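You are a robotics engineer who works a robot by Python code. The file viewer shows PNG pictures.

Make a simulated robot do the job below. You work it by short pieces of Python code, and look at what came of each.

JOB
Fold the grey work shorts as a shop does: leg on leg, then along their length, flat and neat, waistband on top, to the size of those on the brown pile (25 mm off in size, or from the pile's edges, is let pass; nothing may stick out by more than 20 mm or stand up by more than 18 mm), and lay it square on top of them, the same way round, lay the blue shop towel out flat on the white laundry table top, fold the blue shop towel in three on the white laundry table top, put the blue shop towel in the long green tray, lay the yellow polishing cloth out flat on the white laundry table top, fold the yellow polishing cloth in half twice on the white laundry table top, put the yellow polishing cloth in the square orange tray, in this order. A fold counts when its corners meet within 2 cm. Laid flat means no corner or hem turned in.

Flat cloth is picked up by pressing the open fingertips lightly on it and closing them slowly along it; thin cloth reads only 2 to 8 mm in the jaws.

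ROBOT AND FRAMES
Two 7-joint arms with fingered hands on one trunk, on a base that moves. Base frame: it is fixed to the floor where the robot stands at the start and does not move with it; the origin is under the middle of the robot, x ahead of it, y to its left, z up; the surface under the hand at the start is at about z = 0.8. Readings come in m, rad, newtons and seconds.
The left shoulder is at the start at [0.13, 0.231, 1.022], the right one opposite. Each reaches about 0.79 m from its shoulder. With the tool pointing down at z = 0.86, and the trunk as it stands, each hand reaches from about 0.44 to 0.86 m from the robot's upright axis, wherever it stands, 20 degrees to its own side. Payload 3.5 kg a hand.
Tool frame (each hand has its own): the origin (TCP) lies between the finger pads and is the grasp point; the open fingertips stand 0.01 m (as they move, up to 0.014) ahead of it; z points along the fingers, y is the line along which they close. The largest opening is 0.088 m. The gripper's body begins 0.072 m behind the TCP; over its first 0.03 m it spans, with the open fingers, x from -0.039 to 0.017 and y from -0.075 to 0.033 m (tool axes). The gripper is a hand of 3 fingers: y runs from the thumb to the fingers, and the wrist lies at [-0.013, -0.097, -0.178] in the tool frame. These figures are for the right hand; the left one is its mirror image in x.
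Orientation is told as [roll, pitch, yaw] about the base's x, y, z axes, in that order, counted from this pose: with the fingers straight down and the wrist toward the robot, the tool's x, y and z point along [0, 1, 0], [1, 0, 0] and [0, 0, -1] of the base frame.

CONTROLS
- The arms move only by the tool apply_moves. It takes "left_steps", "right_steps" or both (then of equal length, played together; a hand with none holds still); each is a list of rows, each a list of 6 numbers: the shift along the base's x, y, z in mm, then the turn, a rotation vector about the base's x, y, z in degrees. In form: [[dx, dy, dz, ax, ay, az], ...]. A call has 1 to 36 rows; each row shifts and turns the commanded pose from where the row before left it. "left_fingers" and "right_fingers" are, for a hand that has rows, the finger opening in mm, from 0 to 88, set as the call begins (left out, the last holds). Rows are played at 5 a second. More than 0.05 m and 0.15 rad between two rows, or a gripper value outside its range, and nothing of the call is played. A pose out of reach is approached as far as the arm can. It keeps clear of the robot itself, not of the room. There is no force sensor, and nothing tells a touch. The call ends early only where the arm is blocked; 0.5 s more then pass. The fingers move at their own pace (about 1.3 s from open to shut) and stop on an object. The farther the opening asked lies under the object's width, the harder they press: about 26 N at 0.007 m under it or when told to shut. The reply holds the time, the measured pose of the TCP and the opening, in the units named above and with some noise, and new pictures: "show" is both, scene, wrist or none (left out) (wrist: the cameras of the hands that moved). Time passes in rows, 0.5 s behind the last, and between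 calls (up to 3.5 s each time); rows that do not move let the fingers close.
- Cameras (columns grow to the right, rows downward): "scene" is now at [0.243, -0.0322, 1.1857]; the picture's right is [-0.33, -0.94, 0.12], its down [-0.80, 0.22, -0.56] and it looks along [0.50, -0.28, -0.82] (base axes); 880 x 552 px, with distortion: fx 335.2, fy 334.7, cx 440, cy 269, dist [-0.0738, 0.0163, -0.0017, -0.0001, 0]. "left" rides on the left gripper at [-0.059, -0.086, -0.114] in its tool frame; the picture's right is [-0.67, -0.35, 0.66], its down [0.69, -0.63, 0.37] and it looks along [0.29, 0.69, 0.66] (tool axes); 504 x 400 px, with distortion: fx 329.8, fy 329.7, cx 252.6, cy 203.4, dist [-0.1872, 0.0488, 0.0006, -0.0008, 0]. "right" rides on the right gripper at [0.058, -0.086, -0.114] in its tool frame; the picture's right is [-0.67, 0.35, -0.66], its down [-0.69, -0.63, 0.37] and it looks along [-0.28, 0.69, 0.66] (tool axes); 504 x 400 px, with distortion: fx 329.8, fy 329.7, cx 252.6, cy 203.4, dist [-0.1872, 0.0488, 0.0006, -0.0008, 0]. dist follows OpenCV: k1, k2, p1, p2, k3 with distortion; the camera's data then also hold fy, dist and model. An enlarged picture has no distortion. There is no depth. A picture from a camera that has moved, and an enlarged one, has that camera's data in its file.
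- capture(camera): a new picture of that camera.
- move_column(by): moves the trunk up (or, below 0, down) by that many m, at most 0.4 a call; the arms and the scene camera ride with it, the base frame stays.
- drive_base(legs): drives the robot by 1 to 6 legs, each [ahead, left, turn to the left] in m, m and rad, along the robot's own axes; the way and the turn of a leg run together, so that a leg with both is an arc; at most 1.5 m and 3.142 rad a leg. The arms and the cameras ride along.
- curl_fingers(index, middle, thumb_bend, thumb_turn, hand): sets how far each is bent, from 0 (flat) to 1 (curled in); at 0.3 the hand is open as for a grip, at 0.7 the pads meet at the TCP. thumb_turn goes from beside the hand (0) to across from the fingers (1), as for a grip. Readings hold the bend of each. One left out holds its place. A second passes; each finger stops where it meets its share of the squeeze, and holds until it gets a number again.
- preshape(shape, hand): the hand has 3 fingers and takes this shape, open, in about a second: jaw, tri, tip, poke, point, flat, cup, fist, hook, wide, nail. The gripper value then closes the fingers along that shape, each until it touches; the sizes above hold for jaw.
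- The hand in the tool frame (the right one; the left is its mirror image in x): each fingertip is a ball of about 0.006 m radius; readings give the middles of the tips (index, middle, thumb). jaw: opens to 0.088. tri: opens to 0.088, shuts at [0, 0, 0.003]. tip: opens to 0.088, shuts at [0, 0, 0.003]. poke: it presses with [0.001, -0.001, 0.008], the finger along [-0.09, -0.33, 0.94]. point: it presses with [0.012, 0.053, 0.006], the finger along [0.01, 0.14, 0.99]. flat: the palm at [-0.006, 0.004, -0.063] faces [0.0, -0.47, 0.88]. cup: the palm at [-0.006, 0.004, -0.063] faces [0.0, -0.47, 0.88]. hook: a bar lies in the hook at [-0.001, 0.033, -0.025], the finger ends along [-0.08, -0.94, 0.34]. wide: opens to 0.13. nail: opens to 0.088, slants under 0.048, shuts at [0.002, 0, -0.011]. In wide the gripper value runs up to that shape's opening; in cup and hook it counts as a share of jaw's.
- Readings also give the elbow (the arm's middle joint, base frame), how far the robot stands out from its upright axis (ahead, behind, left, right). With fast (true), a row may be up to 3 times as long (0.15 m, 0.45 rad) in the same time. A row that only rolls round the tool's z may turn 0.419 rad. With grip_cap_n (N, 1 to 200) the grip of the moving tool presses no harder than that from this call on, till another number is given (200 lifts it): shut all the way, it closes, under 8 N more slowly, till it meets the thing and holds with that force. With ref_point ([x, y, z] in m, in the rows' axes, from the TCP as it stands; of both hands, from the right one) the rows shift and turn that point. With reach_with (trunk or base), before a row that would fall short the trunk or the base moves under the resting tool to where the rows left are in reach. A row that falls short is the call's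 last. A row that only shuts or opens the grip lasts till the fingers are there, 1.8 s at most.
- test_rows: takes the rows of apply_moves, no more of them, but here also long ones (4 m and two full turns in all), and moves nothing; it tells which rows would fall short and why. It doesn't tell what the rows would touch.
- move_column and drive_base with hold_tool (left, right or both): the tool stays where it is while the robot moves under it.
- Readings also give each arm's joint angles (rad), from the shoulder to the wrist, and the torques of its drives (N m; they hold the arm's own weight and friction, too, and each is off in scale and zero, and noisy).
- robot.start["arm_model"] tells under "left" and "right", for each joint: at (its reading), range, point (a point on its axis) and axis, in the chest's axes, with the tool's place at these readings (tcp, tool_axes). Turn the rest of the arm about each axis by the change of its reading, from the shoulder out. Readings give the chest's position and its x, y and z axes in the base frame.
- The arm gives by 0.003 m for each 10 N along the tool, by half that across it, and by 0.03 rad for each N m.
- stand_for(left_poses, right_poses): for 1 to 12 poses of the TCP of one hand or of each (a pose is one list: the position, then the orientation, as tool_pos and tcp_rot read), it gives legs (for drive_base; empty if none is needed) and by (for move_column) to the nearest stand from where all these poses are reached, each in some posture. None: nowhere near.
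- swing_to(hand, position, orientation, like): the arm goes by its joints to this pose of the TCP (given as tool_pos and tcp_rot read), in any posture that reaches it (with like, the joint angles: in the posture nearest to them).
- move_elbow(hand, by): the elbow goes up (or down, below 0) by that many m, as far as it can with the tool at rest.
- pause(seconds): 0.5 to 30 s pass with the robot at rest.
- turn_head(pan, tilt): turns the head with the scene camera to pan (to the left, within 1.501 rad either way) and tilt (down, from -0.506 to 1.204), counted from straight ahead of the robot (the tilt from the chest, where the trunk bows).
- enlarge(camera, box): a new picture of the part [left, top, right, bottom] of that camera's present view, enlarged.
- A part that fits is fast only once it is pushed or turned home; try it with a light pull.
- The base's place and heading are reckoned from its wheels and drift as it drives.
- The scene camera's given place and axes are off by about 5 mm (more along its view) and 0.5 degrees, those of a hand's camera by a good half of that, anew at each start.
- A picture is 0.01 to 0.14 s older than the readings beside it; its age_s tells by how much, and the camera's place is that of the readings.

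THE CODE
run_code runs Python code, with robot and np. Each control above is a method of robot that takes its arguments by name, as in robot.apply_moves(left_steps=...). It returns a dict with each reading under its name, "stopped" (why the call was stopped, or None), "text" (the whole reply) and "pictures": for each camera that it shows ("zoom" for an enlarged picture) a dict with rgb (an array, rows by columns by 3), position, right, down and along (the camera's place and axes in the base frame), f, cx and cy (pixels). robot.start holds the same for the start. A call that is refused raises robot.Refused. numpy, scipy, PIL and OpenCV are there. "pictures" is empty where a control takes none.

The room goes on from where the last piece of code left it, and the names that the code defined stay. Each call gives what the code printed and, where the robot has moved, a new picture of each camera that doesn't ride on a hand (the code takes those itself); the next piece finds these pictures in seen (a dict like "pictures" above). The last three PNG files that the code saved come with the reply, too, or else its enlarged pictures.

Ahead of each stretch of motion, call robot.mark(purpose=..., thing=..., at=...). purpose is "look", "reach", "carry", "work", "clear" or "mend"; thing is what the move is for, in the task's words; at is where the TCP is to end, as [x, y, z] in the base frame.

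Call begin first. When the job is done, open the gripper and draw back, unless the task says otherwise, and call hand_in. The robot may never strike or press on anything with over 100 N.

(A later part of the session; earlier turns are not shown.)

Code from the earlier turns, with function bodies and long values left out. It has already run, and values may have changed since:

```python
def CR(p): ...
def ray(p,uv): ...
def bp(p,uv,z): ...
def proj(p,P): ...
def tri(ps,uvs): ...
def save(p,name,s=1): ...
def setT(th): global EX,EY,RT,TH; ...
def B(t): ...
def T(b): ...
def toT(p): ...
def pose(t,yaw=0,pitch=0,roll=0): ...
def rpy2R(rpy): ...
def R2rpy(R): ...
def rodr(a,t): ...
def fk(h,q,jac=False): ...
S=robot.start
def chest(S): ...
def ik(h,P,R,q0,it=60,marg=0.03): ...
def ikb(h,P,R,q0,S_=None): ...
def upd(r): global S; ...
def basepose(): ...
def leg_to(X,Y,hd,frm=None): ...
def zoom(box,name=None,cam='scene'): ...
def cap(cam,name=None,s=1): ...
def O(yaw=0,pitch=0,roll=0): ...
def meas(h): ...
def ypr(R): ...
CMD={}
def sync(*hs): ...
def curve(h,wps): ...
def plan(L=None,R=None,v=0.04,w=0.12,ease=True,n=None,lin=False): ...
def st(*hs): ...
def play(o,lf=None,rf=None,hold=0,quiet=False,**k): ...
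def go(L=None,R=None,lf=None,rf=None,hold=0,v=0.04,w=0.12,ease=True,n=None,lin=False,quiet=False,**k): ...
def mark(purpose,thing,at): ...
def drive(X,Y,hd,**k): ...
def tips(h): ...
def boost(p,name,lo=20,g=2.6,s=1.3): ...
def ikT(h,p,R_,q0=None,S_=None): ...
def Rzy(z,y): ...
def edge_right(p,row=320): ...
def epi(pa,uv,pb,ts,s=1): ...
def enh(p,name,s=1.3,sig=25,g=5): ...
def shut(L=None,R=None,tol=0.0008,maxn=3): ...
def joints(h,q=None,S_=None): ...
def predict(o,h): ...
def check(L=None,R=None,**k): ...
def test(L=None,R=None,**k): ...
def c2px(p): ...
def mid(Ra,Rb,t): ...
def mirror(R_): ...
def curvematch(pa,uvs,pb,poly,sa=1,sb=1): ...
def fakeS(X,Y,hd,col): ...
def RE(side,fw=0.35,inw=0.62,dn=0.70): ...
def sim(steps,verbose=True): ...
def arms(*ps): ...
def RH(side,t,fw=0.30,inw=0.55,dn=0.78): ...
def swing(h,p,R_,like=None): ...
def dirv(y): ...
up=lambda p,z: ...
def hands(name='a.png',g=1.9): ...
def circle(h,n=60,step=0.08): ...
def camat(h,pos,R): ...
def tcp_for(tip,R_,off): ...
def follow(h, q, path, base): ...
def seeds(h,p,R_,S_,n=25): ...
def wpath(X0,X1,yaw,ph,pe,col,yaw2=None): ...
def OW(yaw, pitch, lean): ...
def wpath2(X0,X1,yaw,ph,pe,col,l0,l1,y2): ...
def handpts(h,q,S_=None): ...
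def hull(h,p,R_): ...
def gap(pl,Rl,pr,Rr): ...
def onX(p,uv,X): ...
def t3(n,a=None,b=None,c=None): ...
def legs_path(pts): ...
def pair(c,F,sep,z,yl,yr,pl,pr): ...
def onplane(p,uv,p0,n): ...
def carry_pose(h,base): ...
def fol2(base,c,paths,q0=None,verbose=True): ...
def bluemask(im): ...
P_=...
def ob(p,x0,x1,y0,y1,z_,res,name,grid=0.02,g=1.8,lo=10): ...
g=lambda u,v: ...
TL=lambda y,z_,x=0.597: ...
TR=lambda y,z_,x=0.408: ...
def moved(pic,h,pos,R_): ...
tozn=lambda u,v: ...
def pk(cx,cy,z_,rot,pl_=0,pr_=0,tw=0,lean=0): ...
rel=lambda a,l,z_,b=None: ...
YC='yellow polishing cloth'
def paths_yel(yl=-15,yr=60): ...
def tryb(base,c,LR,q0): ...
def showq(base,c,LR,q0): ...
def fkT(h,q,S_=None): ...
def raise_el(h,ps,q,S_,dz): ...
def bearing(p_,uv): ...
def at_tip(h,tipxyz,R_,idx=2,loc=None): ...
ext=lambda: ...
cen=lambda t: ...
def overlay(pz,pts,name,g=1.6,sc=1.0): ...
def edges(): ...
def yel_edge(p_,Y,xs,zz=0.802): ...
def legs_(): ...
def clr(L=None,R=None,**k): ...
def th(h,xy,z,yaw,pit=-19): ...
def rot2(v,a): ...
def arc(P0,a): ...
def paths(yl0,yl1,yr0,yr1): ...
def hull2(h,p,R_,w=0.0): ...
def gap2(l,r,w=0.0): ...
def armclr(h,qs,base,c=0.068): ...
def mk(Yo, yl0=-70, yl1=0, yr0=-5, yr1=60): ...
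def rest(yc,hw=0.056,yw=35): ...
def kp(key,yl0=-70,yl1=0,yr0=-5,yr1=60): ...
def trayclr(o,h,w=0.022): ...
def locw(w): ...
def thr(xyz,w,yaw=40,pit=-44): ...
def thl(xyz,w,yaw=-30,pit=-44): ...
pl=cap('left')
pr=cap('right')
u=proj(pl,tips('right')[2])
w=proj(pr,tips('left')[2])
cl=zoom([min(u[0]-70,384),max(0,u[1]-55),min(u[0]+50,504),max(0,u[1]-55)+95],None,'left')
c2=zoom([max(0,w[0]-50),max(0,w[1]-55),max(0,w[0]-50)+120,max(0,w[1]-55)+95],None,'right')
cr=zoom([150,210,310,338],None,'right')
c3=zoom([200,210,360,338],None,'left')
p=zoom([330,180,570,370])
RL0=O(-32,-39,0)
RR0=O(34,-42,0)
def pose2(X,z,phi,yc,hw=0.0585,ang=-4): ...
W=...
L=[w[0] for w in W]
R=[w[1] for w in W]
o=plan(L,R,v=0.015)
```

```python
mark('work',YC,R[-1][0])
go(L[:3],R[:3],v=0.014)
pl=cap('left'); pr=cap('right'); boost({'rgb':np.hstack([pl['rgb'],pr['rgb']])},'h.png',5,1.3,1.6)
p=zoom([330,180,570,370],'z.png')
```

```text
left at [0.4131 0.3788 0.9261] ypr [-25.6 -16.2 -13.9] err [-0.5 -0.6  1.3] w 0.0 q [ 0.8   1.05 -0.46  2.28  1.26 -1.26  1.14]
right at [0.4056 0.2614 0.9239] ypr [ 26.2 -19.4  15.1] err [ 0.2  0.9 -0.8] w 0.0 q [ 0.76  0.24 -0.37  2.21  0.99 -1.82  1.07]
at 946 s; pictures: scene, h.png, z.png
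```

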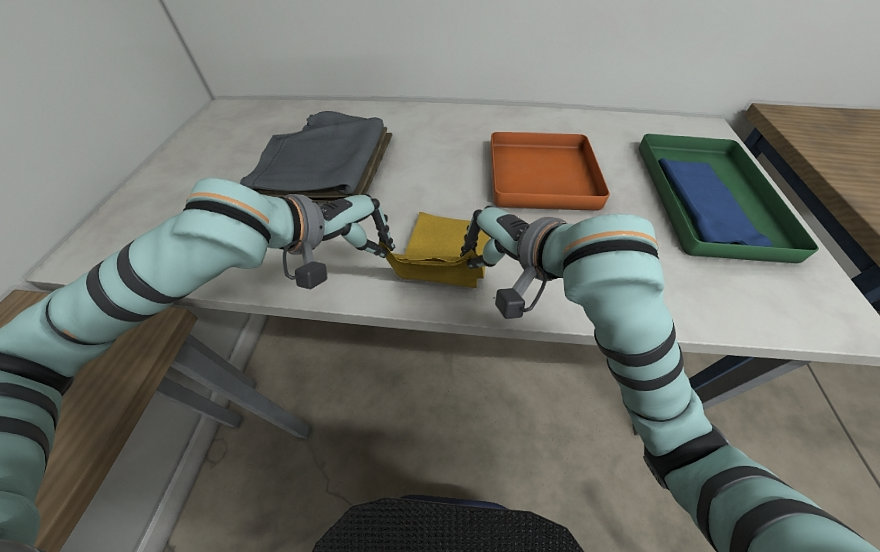

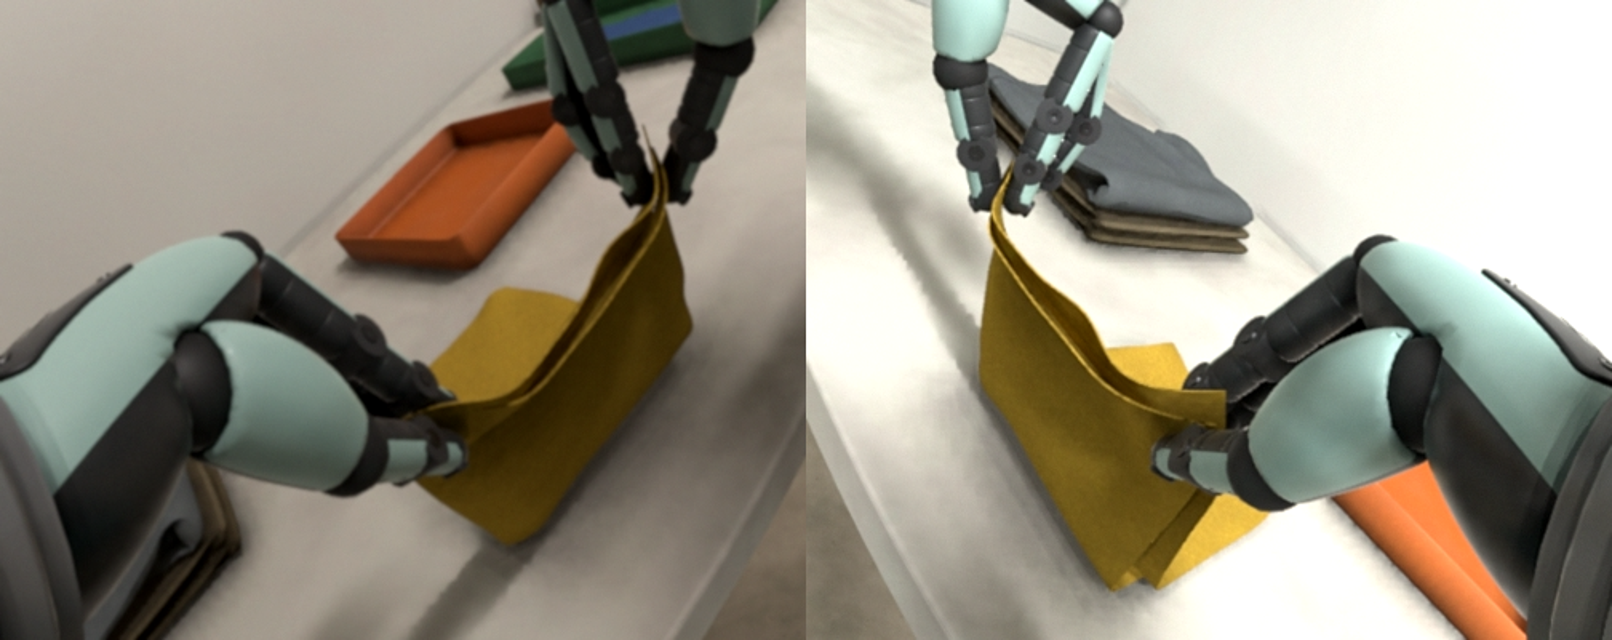

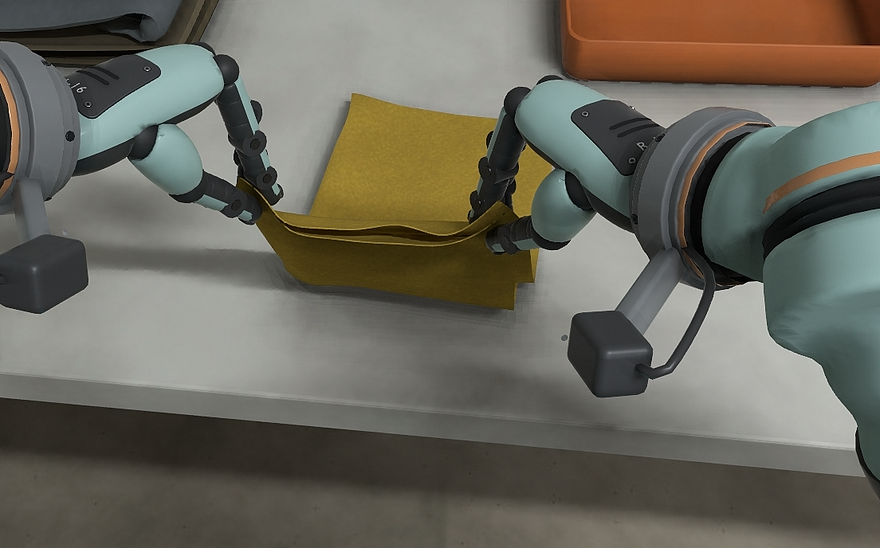

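```python
ob(p,0.38,0.66,0.18,0.44,0.803,0.0003,'o.png',grid=0.02,g=1.3)
cl=zoom([260,160,370,240],None,'left'); boost(cl,'a.png',5,1.8,1.6)
cr=zoom([180,200,300,390],None,'right'); boost(cr,'c.png',5,1.3,1.8)
```

```text
at 946 s; pictures: o.png, a.png, c.png
```

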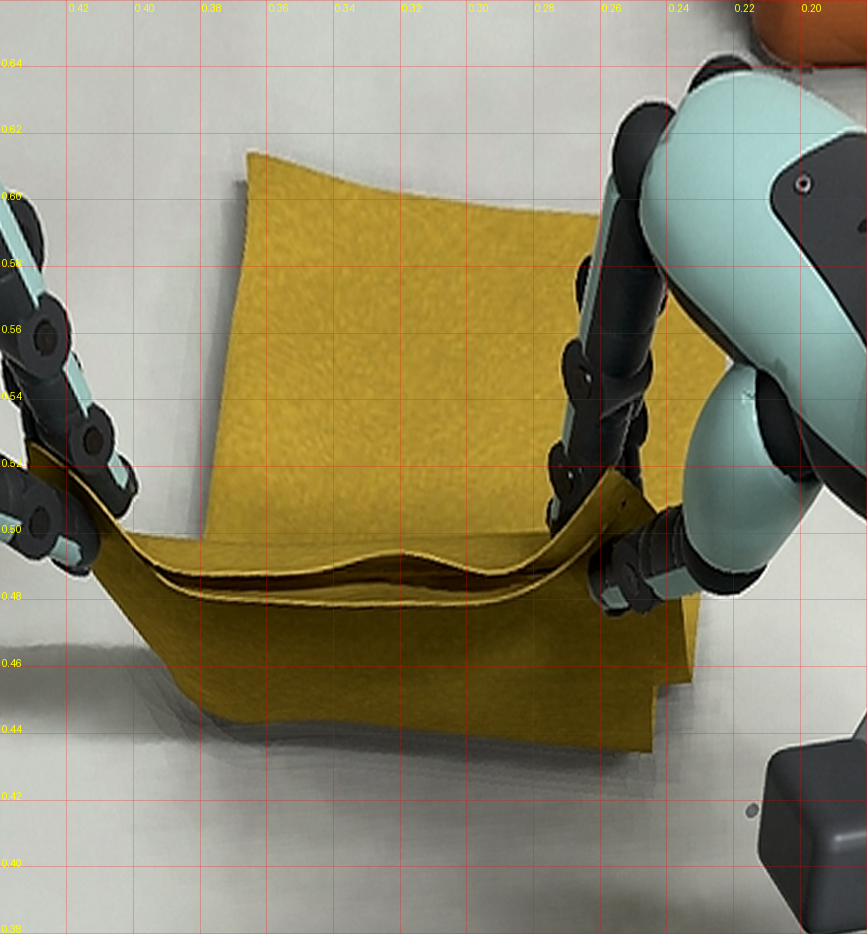

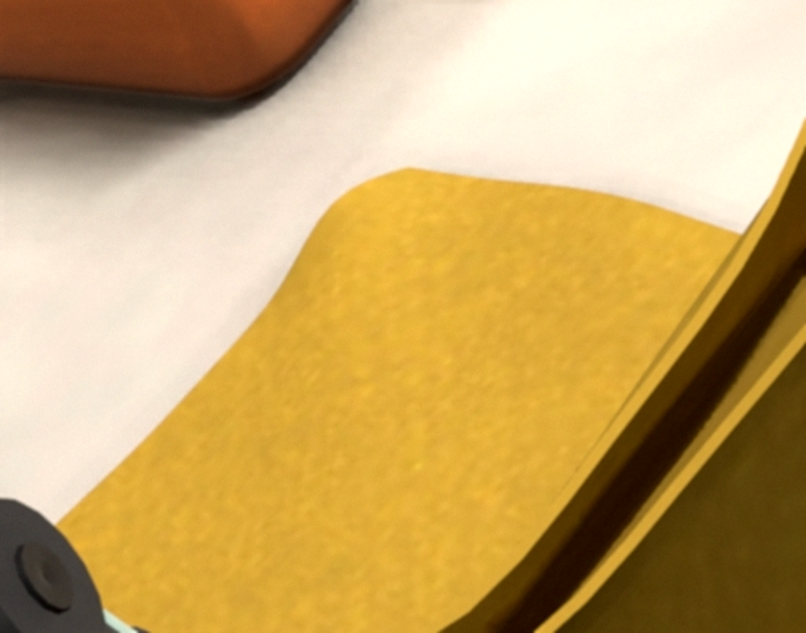

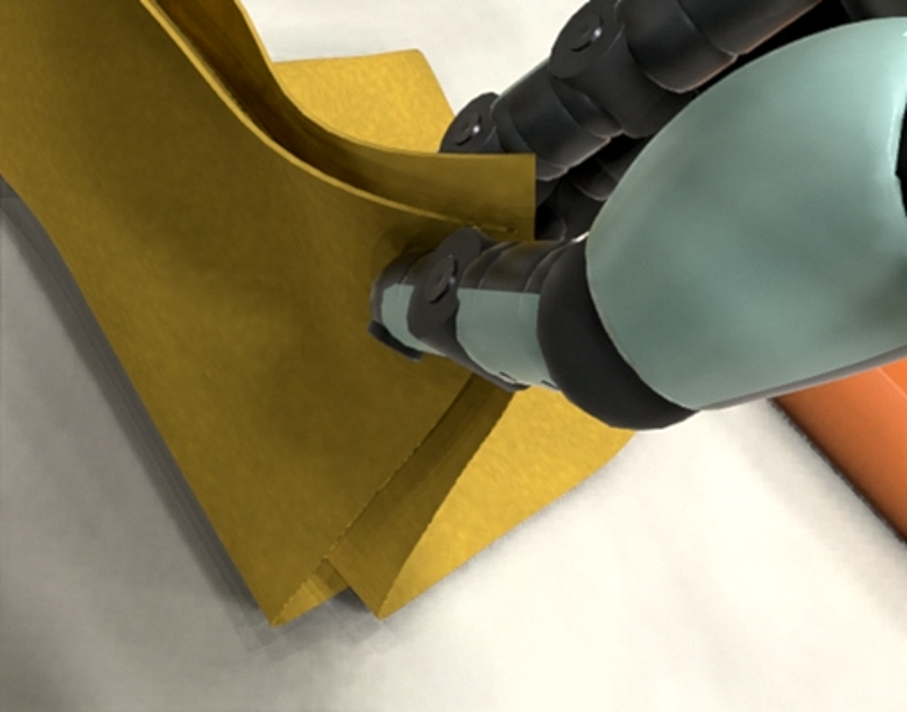

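```python
print('open far',bp(cl,(410/1.6,168/1.6),0.804),bp(cl,(410/1.6,168/1.6),0.807))
print('closed far',tri([p,cr],[(352,93),(418/1.8,49/1.8)]))
print('top flap',tri([cr,p],[(535/1.8,155/1.8),(499,202)]), tips('right'))
```

```text
open far [0.5879 0.2266 0.804 ] [0.5838 0.2291 0.807 ]
closed far (array([0.6085, 0.3638, 0.8091]), [1.40148879548709, 1.5761508078504345])
top flap (array([0.3993, 0.2585, 0.9424]), [3.9383162936114604, 1.8553304748120611]) [[0.4044 0.2669 0.9228]
 [0.4118 0.2576 0.9189]
 [0.3987 0.2583 0.918 ]]
at 946 s; pictures: none, as the robot has not moved
```

```python
def pose2(X,z,phi,yc,hw=0.0575,ang=-4,yaw=0):
    Ry=rodr([0,0,1],np.radians(yaw))@rodr([0,1,0],np.radians(phi)); c=np.array([X,yc,z]); v=np.array([-np.sin(np.radians(ang)),np.cos(np.radians(ang)),0])*hw
    Rl,Rr=Ry@RL0,Ry@RR0; lo=np.array([0,0,0.003])
    return (c+v-Rl@lo,Rl),(c-v-Rr@lo,Rr)
W=[pose2(0.472,0.916,36,0.312,ang=-6,yaw=-2),pose2(0.527,0.888,45,0.305,ang=-8,yaw=-4),pose2(0.562,0.848,51,0.301,ang=-9,yaw=-5)]
Wf=pose2(0.582,0.816,55,0.298,hw=0.0565,ang=-10,yaw=-5)
L=[w[0] for w in W];R=[w[1] for w in W]
r=test(L+[Wf[0]],R+[Wf[1]],v=0.014); clr(L+[Wf[0]],R+[Wf[1]],v=0.014); print(trayclr(plan(L+[Wf[0]],R+[Wf[1]],v=0.005),'right',0.025))
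if 'every row' in r['text']:
    mark('work',YC,Wf[1][0])
    go(L,R,v=0.014)
    pl=cap('left'); pr=cap('right'); boost({'rgb':np.hstack([pl['rgb'],pr['rgb']])},'h.png',5,1.3,1.6)
    p=zoom([370,165,530,300],'z.png'); ob(p,0.38,0.68,0.18,0.44,0.803,0.0003,'o.png',grid=0.02,g=1.3)
```

```text
17 rows: every row is in reach
{'left': 0.143, 'right': 0.139, 'gap': 0.041}
0.01
left at [0.5721 0.3585 0.8544] ypr [-29.6   6.5 -24.4] err [ 0.2 -0.2  3.7] w 0.0 q [ 1.26  0.64 -0.66  1.11  1.79 -1.4   0.54]
right at [0.5537 0.2423 0.8499] ypr [19.5  3.5 25.5] err [ 0.2 -0.7 -0.8] w 0.0 q [ 1.08  0.22 -0.22  1.3   1.2  -1.64  0.85]
at 950 s; pictures: scene, h.png, z.png, o.png
```

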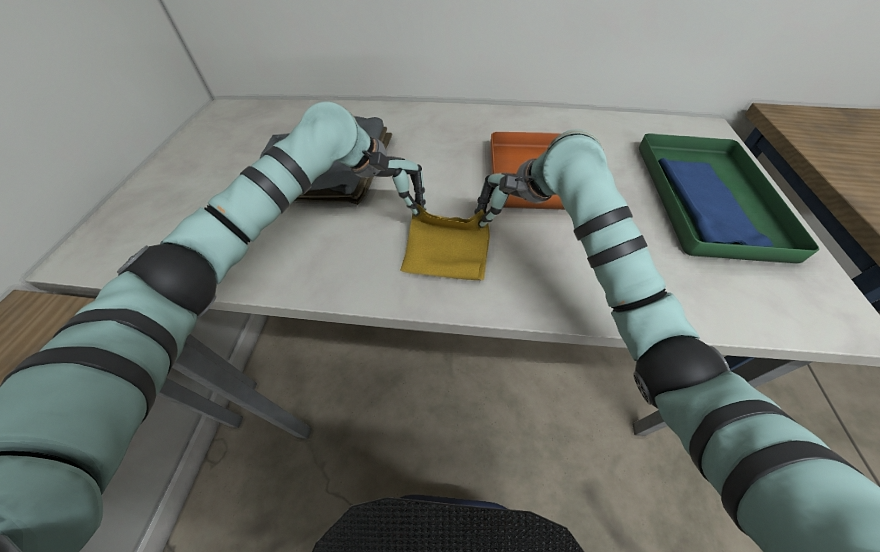

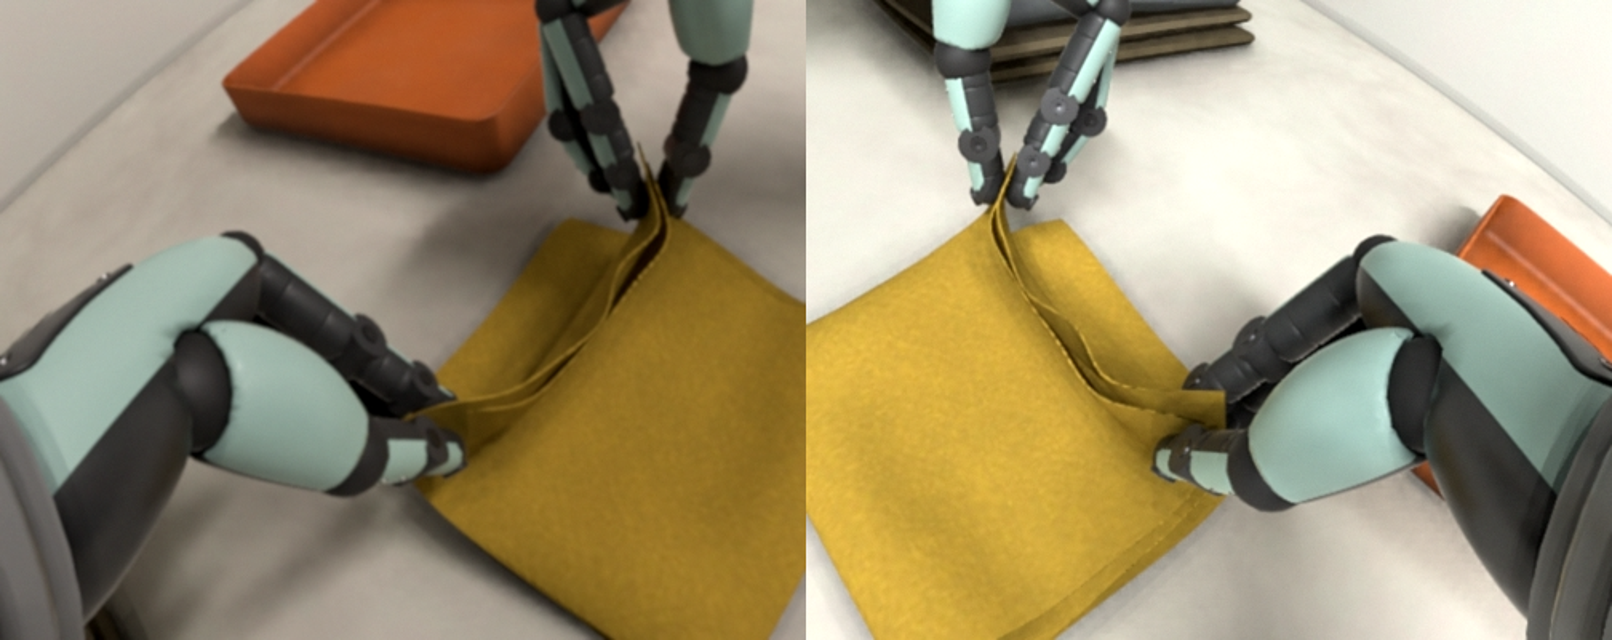

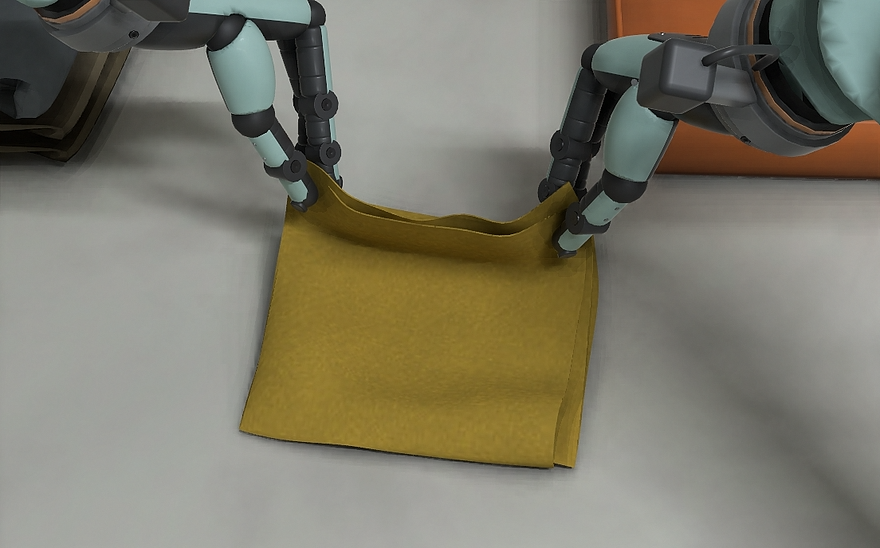

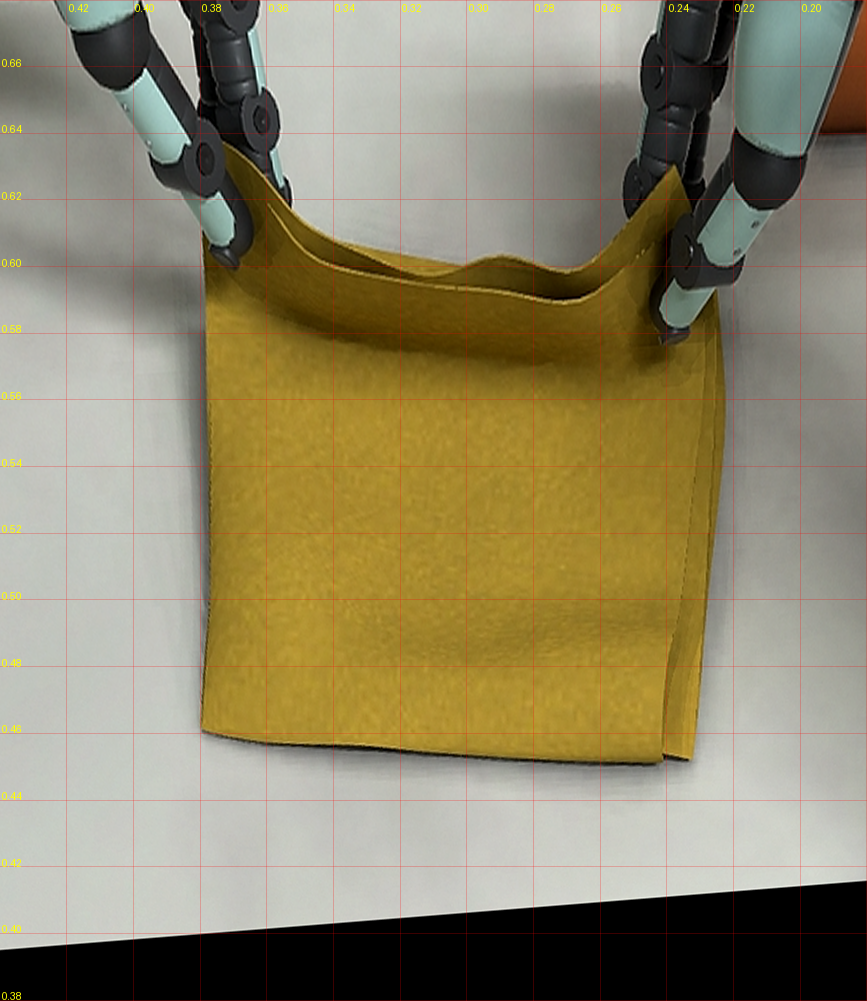

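```python
cl=zoom([320,80,440,175],None,'left'); cr=zoom([90,85,210,180],None,'right'); boost({'rgb':np.hstack([cr['rgb'],cl['rgb']])},'h.png',5,1.6,1.6)
print('open far',bp(pl,(567/1.6,220/1.6),0.804),'closed far',bp(pr,((1060-806)/1.6,220/1.6),0.809))
print('L3 tip',tri([pl,pr],[(640/1.6,143/1.6),((1225-806)/1.6,392/1.6)]))
print('closed tip',tri([pl,pr],[(409/1.6,415/1.6),((1016-806)/1.6,153/1.6)]))
print(tips('left'),tips('right'))
```

```text
open far [0.5932 0.2289 0.804 ] closed far [0.6037 0.3625 0.809 ]
L3 tip (array([0.5568, 0.2407, 0.869 ]), [0.8579001131090981, 1.1112956630928406])
closed tip (array([0.5746, 0.3584, 0.8599]), [1.3777989395817103, 1.0613710807950063])
[[0.5703 0.351  0.8546]
 [0.5777 0.3636 0.8458]
 [0.5624 0.3609 0.8525]] [[0.5527 0.2479 0.8494]
 [0.5561 0.2387 0.8431]
 [0.5447 0.24   0.8475]]
at 950 s; pictures: h.png
```

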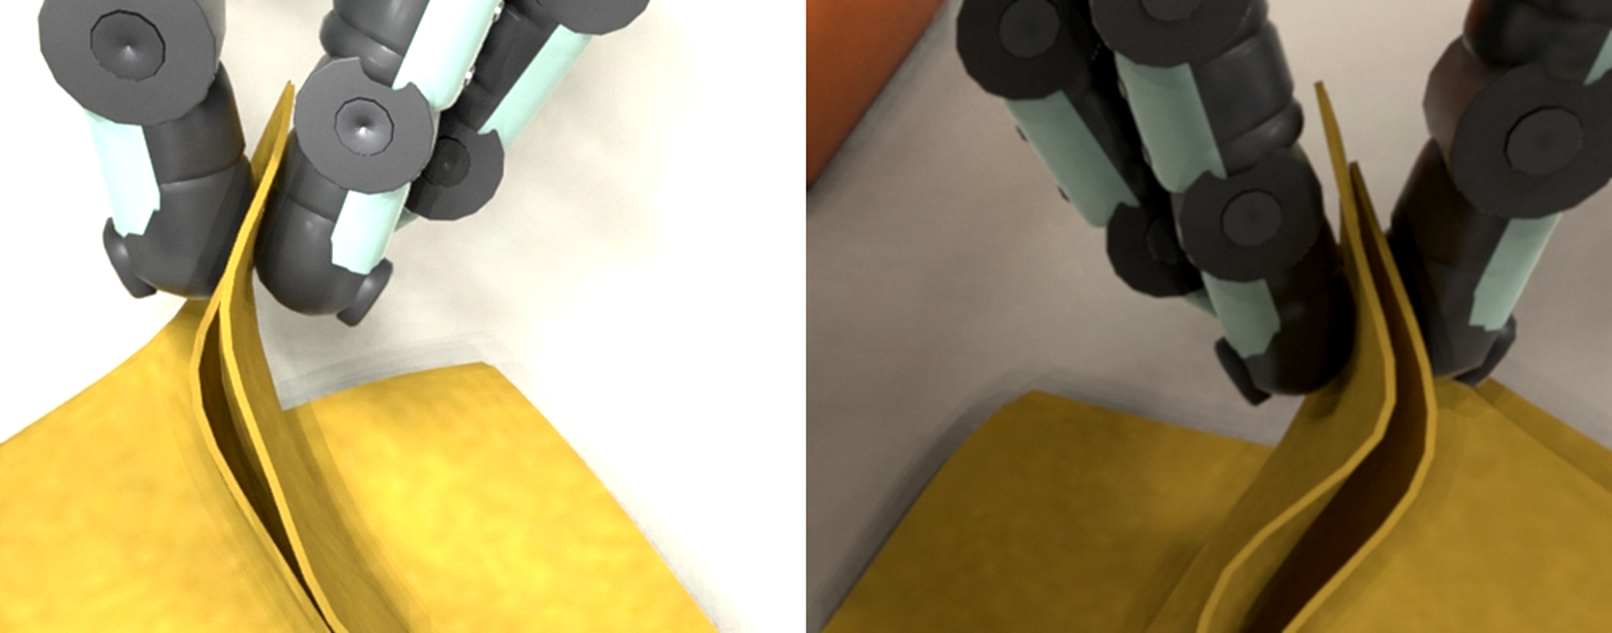

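```python
W=[pose2(0.576,0.833,54,0.299,hw=0.057,ang=-8,yaw=-5),pose2(0.584,0.8195,58,0.2975,hw=0.057,ang=-7,yaw=-4)]
L=[(w[0][0]-np.array([0,0,0.002]),w[0][1]) for w in W];R=[w[1] for w in W]
r=test(L,R,v=0.008); print(trayclr(plan(L,R,v=0.005),'right',0.02))
if 'every row' in r['text']:
    mark('work',YC,R[-1][0])
    go(L,R,v=0.008)
    print(tips('left'),tips('right'))
    pl=cap('left'); pr=cap('right'); boost({'rgb':np.hstack([pl['rgb'],pr['rgb']])},'h.png',5,1.3,1.6)
    p=zoom([370,165,530,300],'z.png'); ob(p,0.42,0.68,0.18,0.44,0.806,0.0003,'o.png',grid=0.02,g=1.3)
```

```text
6 rows: every row is in reach
0.005
left at [0.5937 0.3539 0.8195] ypr [-28.9  13.1 -27.3] err [ 1.6 -1.1 -0.6] w 0.0 q [ 1.37  0.48 -0.67  0.7   1.85 -1.46  0.4 ]
right at [0.58   0.2395 0.8201] ypr [20.7  9.6 28.4] err [ 2.  -0.3 -2. ] w 0.0 q [ 1.2   0.22 -0.22  0.96  1.28 -1.55  0.7 ]
[[0.5922 0.3464 0.8199]
 [0.5983 0.36   0.8103]
 [0.5838 0.3561 0.8189]] [[0.5788 0.2451 0.8198]
 [0.5816 0.236  0.813 ]
 [0.5708 0.2371 0.8188]]
at 952 s; pictures: scene, h.png, z.png, o.png
```

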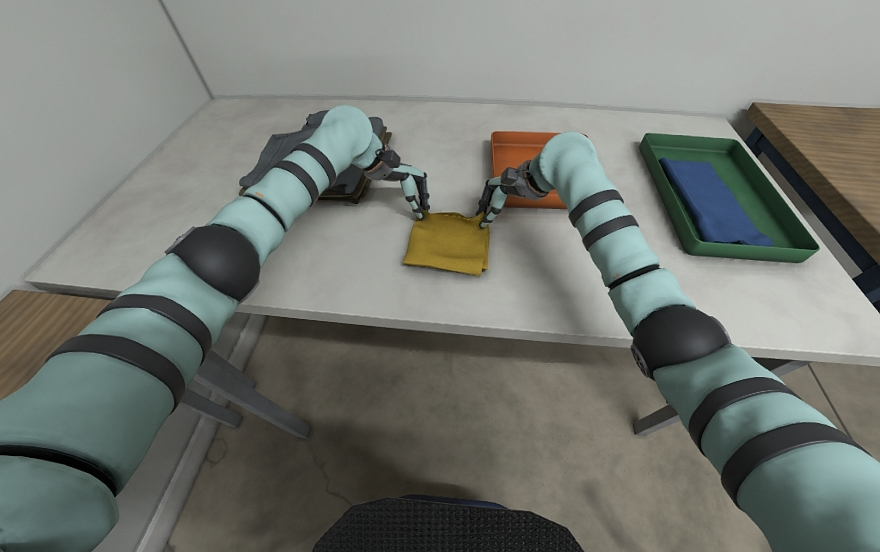

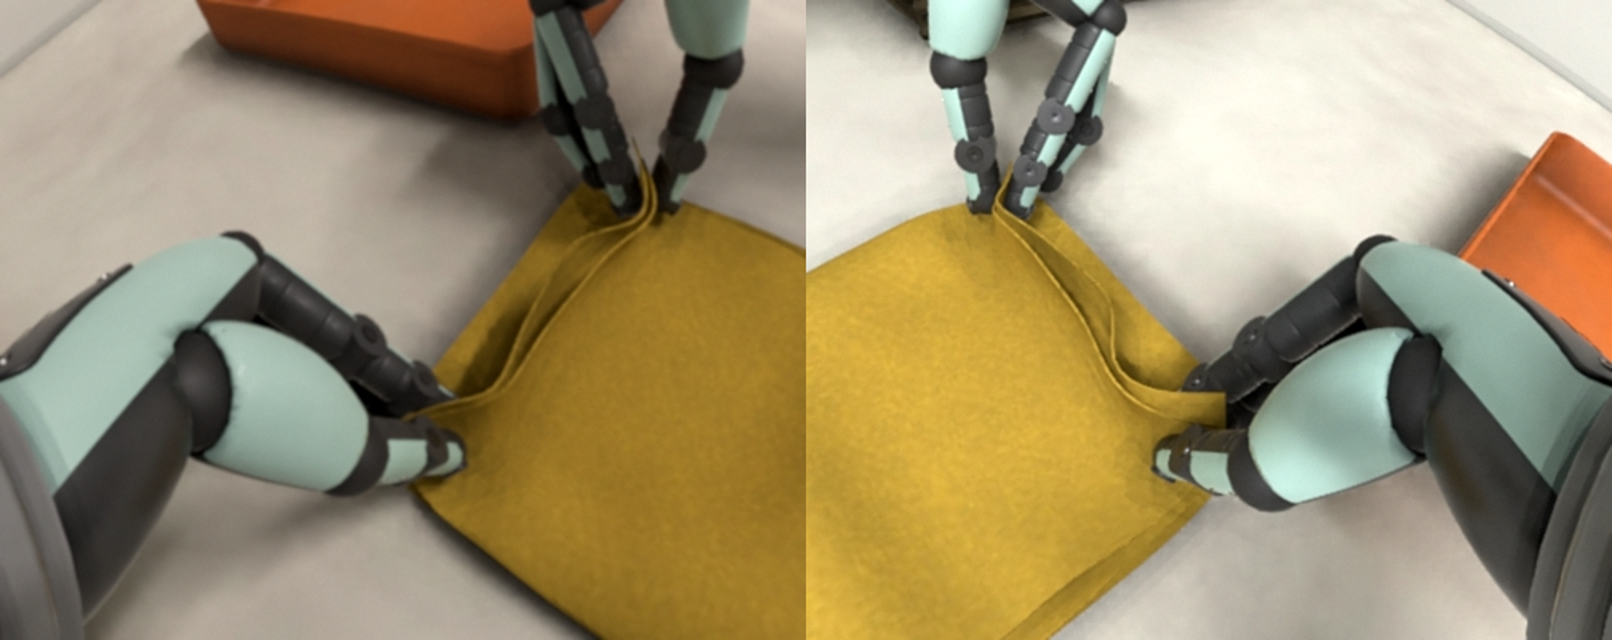

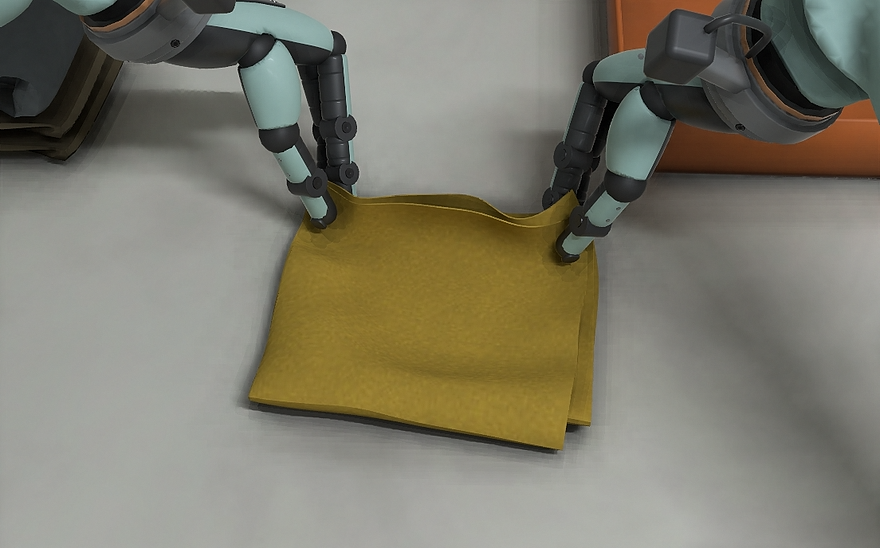

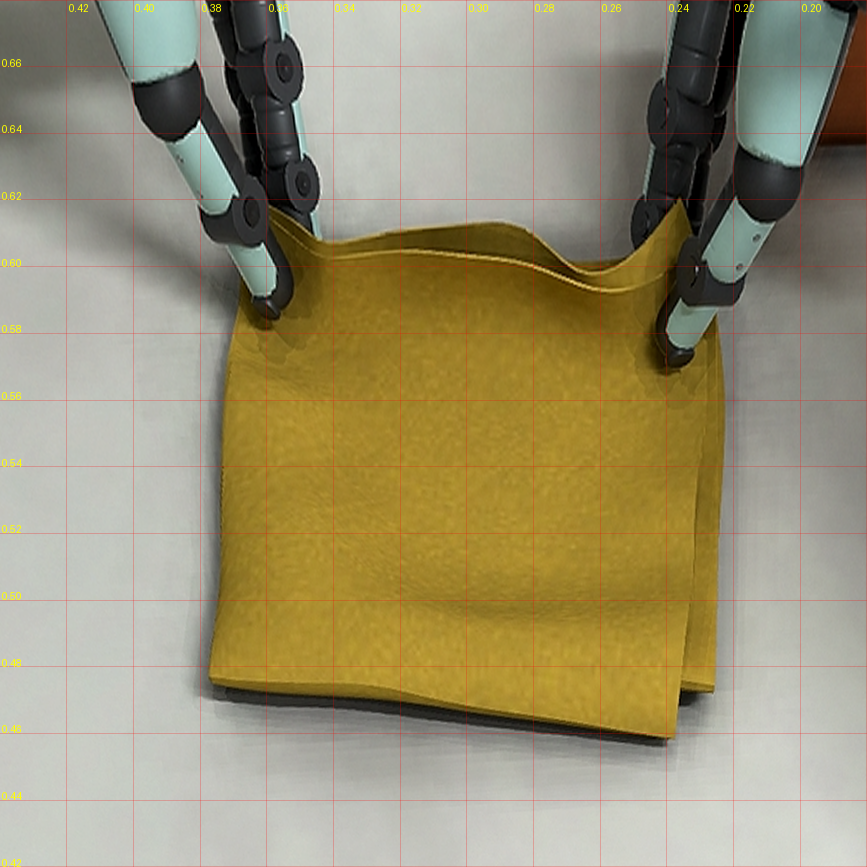

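```python
for uv in [(440,366),(500,292),(545,228),(580,188)]: print('L',bp(pl,(uv[0]/1.6,uv[1]/1.6),0.804))
for uv in [(1042,199),(1100,265),(1150,317),(1200,368)]: print('R',bp(pr,((uv[0]-806)/1.6,uv[1]/1.6),0.804))
cl=zoom([335,70,455,165],None,'left'); cr=zoom([75,80,195,175],None,'right'); boost({'rgb':np.hstack([cr['rgb'],cl['rgb']])},'h.png',5,1.7,1.6)
print('L3 tip',tri([pl,pr],[(633/1.6,137/1.6),((1225-806)/1.6,392/1.6)]))
```

```text
L [0.6067 0.3307 0.804 ]
L [0.6049 0.2954 0.804 ]
L [0.6051 0.2618 0.804 ]
L [0.6028 0.2366 0.804 ]
R [0.6064 0.3502 0.804 ]
R [0.6033 0.3092 0.804 ]
R [0.6024 0.2803 0.804 ]
R [0.6017 0.2543 0.804 ]
L3 tip (array([0.5851, 0.2363, 0.8376]), [1.3360942558655402, 1.7189174505642737])
at 952 s; pictures: h.png
```

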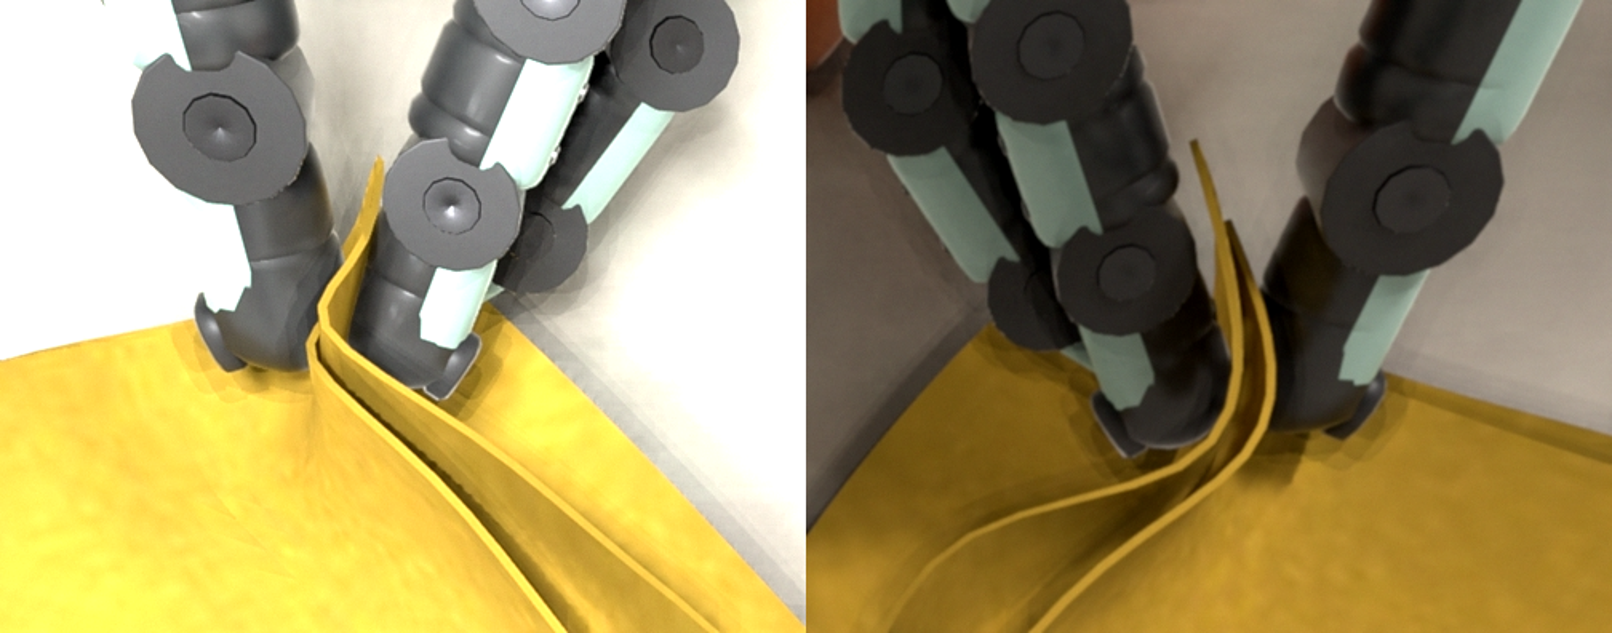

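```python
(pL,RL_),(pR,RR_)=CMD['left'],CMD['right']
L=[(pL+np.array([0.0,0.0,0.005]),RL_),(pL+np.array([0.003,0.001,0.03]),RL_),(P_(0.56,0.40,0.885),O(-35,-5,-15)),(P_(0.49,0.47,0.90),O(-40,-15,0))]
R=[(pR+np.array([0.001,0.0,0.005]),RR_),(pR+np.array([0.004,-0.001,0.03]),RR_),(P_(0.545,0.20,0.885),O(28,-5,15)),(P_(0.47,0.16,0.89),O(25,-12,0))]
vv=[0.0018,0.008,0.025,0.03]
r=test(L,R,v=vv,ease=False); clr(L,R,v=vv); print(trayclr(plan(L,R,v=0.003),'right',0.018))
if 'every row' in r['text']:
    mark('clear',YC,R[-1][0])
    go(L,R,lf=18,rf=18,v=vv,ease=False)
    pl=cap('left'); pr=cap('right'); boost({'rgb':np.hstack([pl['rgb'],pr['rgb']])},'h.png',5,1.3,1.6)
    p=zoom([385,195,515,290],'z.png'); ob(p,0.43,0.65,0.19,0.41,0.806,0.00025,'o.png',grid=0.02,g=1.3)
```

```text
13 rows: every row is in reach
{'left': 0.144, 'right': 0.143, 'gap': 0.042}
0.004
left at [0.4883 0.4666 0.9011] ypr [-39.8 -15.2  -0.1] err [-1.7 -3.4  1.1] w 0.0189 q [ 0.78  1.09 -0.38  1.92  1.52 -1.12  0.37]
right at [0.4683 0.1573 0.8896] ypr [ 25.  -12.4  -0.1] err [-1.7 -2.7 -0.4] w 0.019 q [ 0.8   0.47 -0.31  2.06  1.06 -1.83  0.94]
at 955 s; pictures: scene, h.png, z.png, o.png
```

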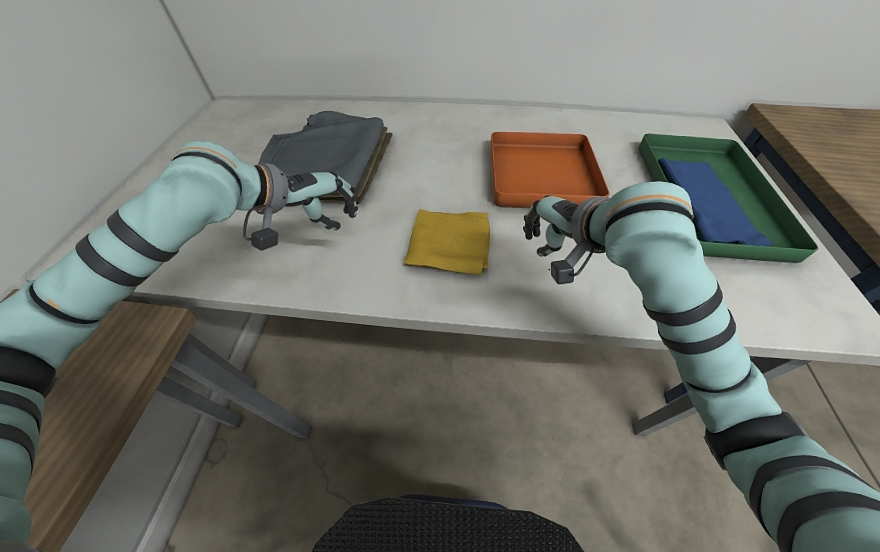

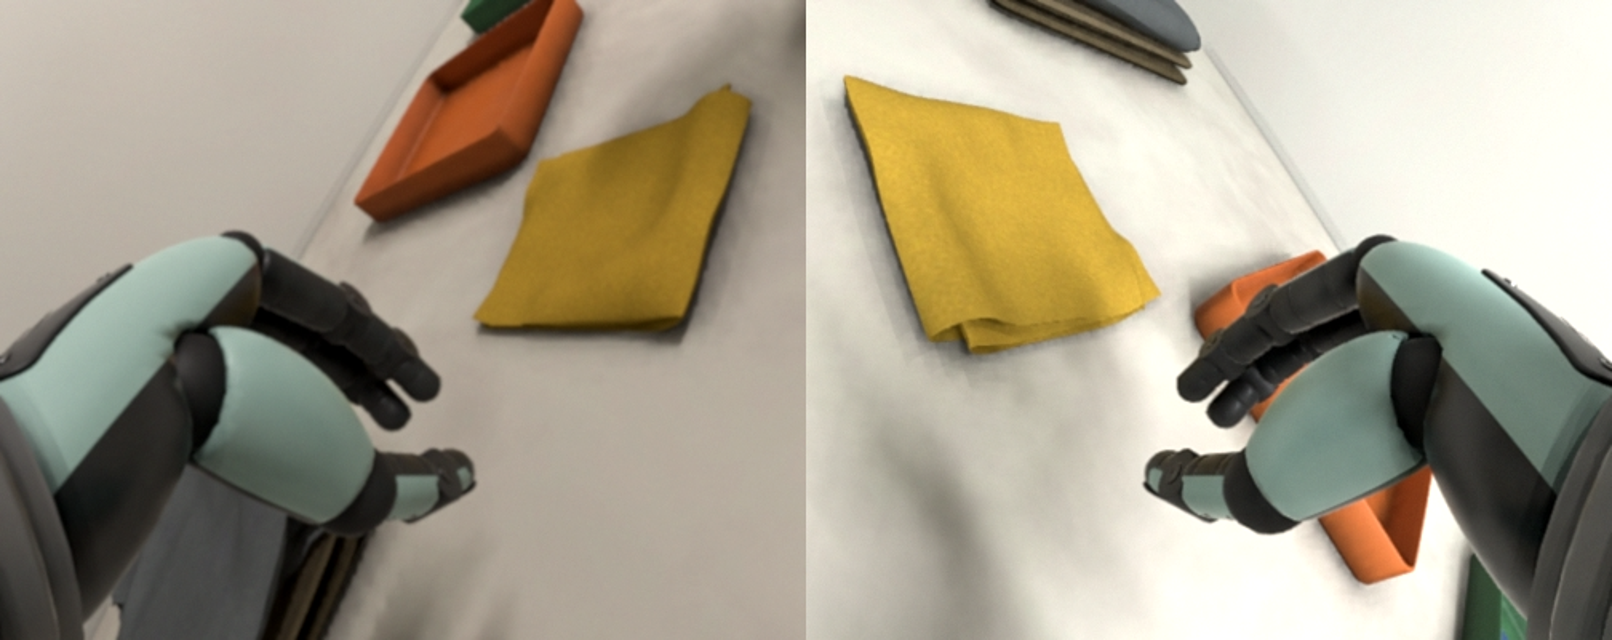

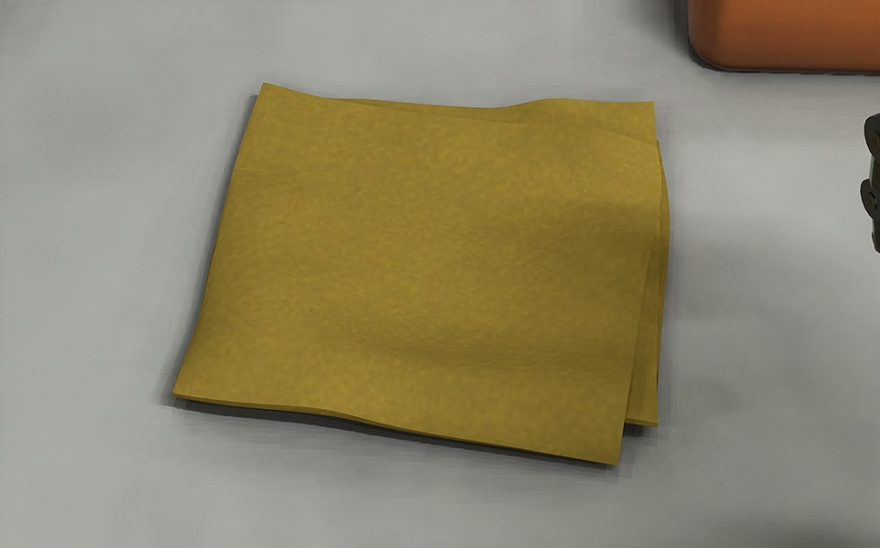

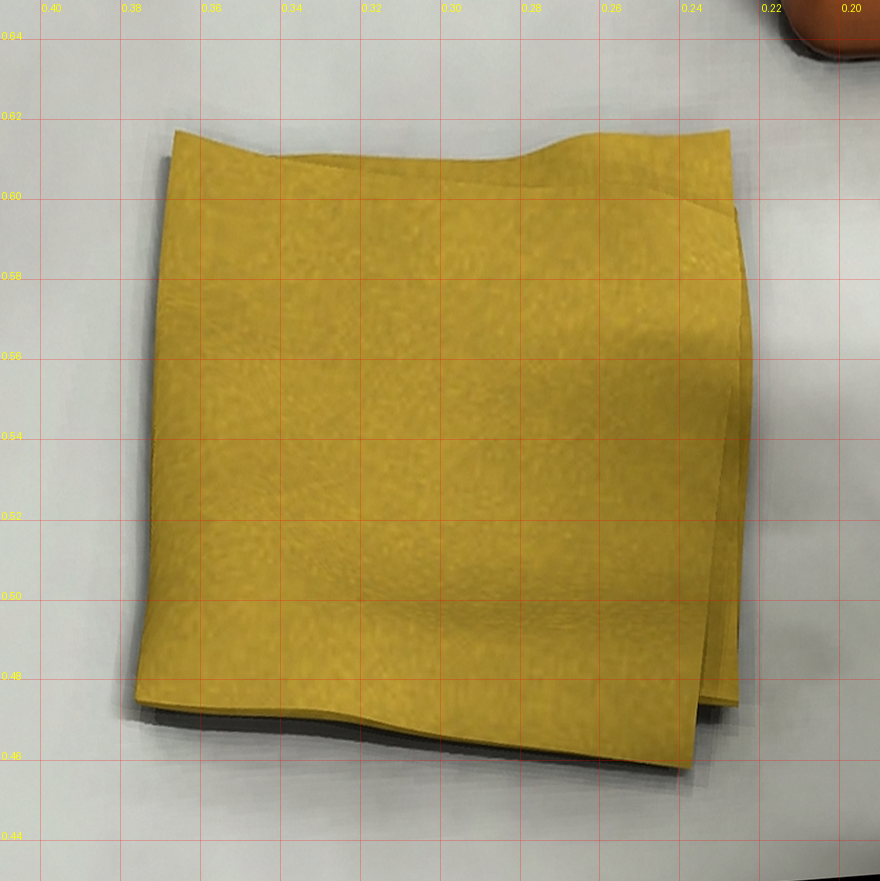

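```python
cr=zoom([180,145,240,210],None,'right'); boost(cr,'c.png',20,1.6,2.0)
b=zoom([468,203,502,230]); boost(b,'b.png',20,2.0,1.0)
cl=zoom([315,85,365,125],None,'left'); boost(cl,'a.png',5,2.2,1.6)
```

```text
at 955 s; pictures: c.png, b.png, a.png
```

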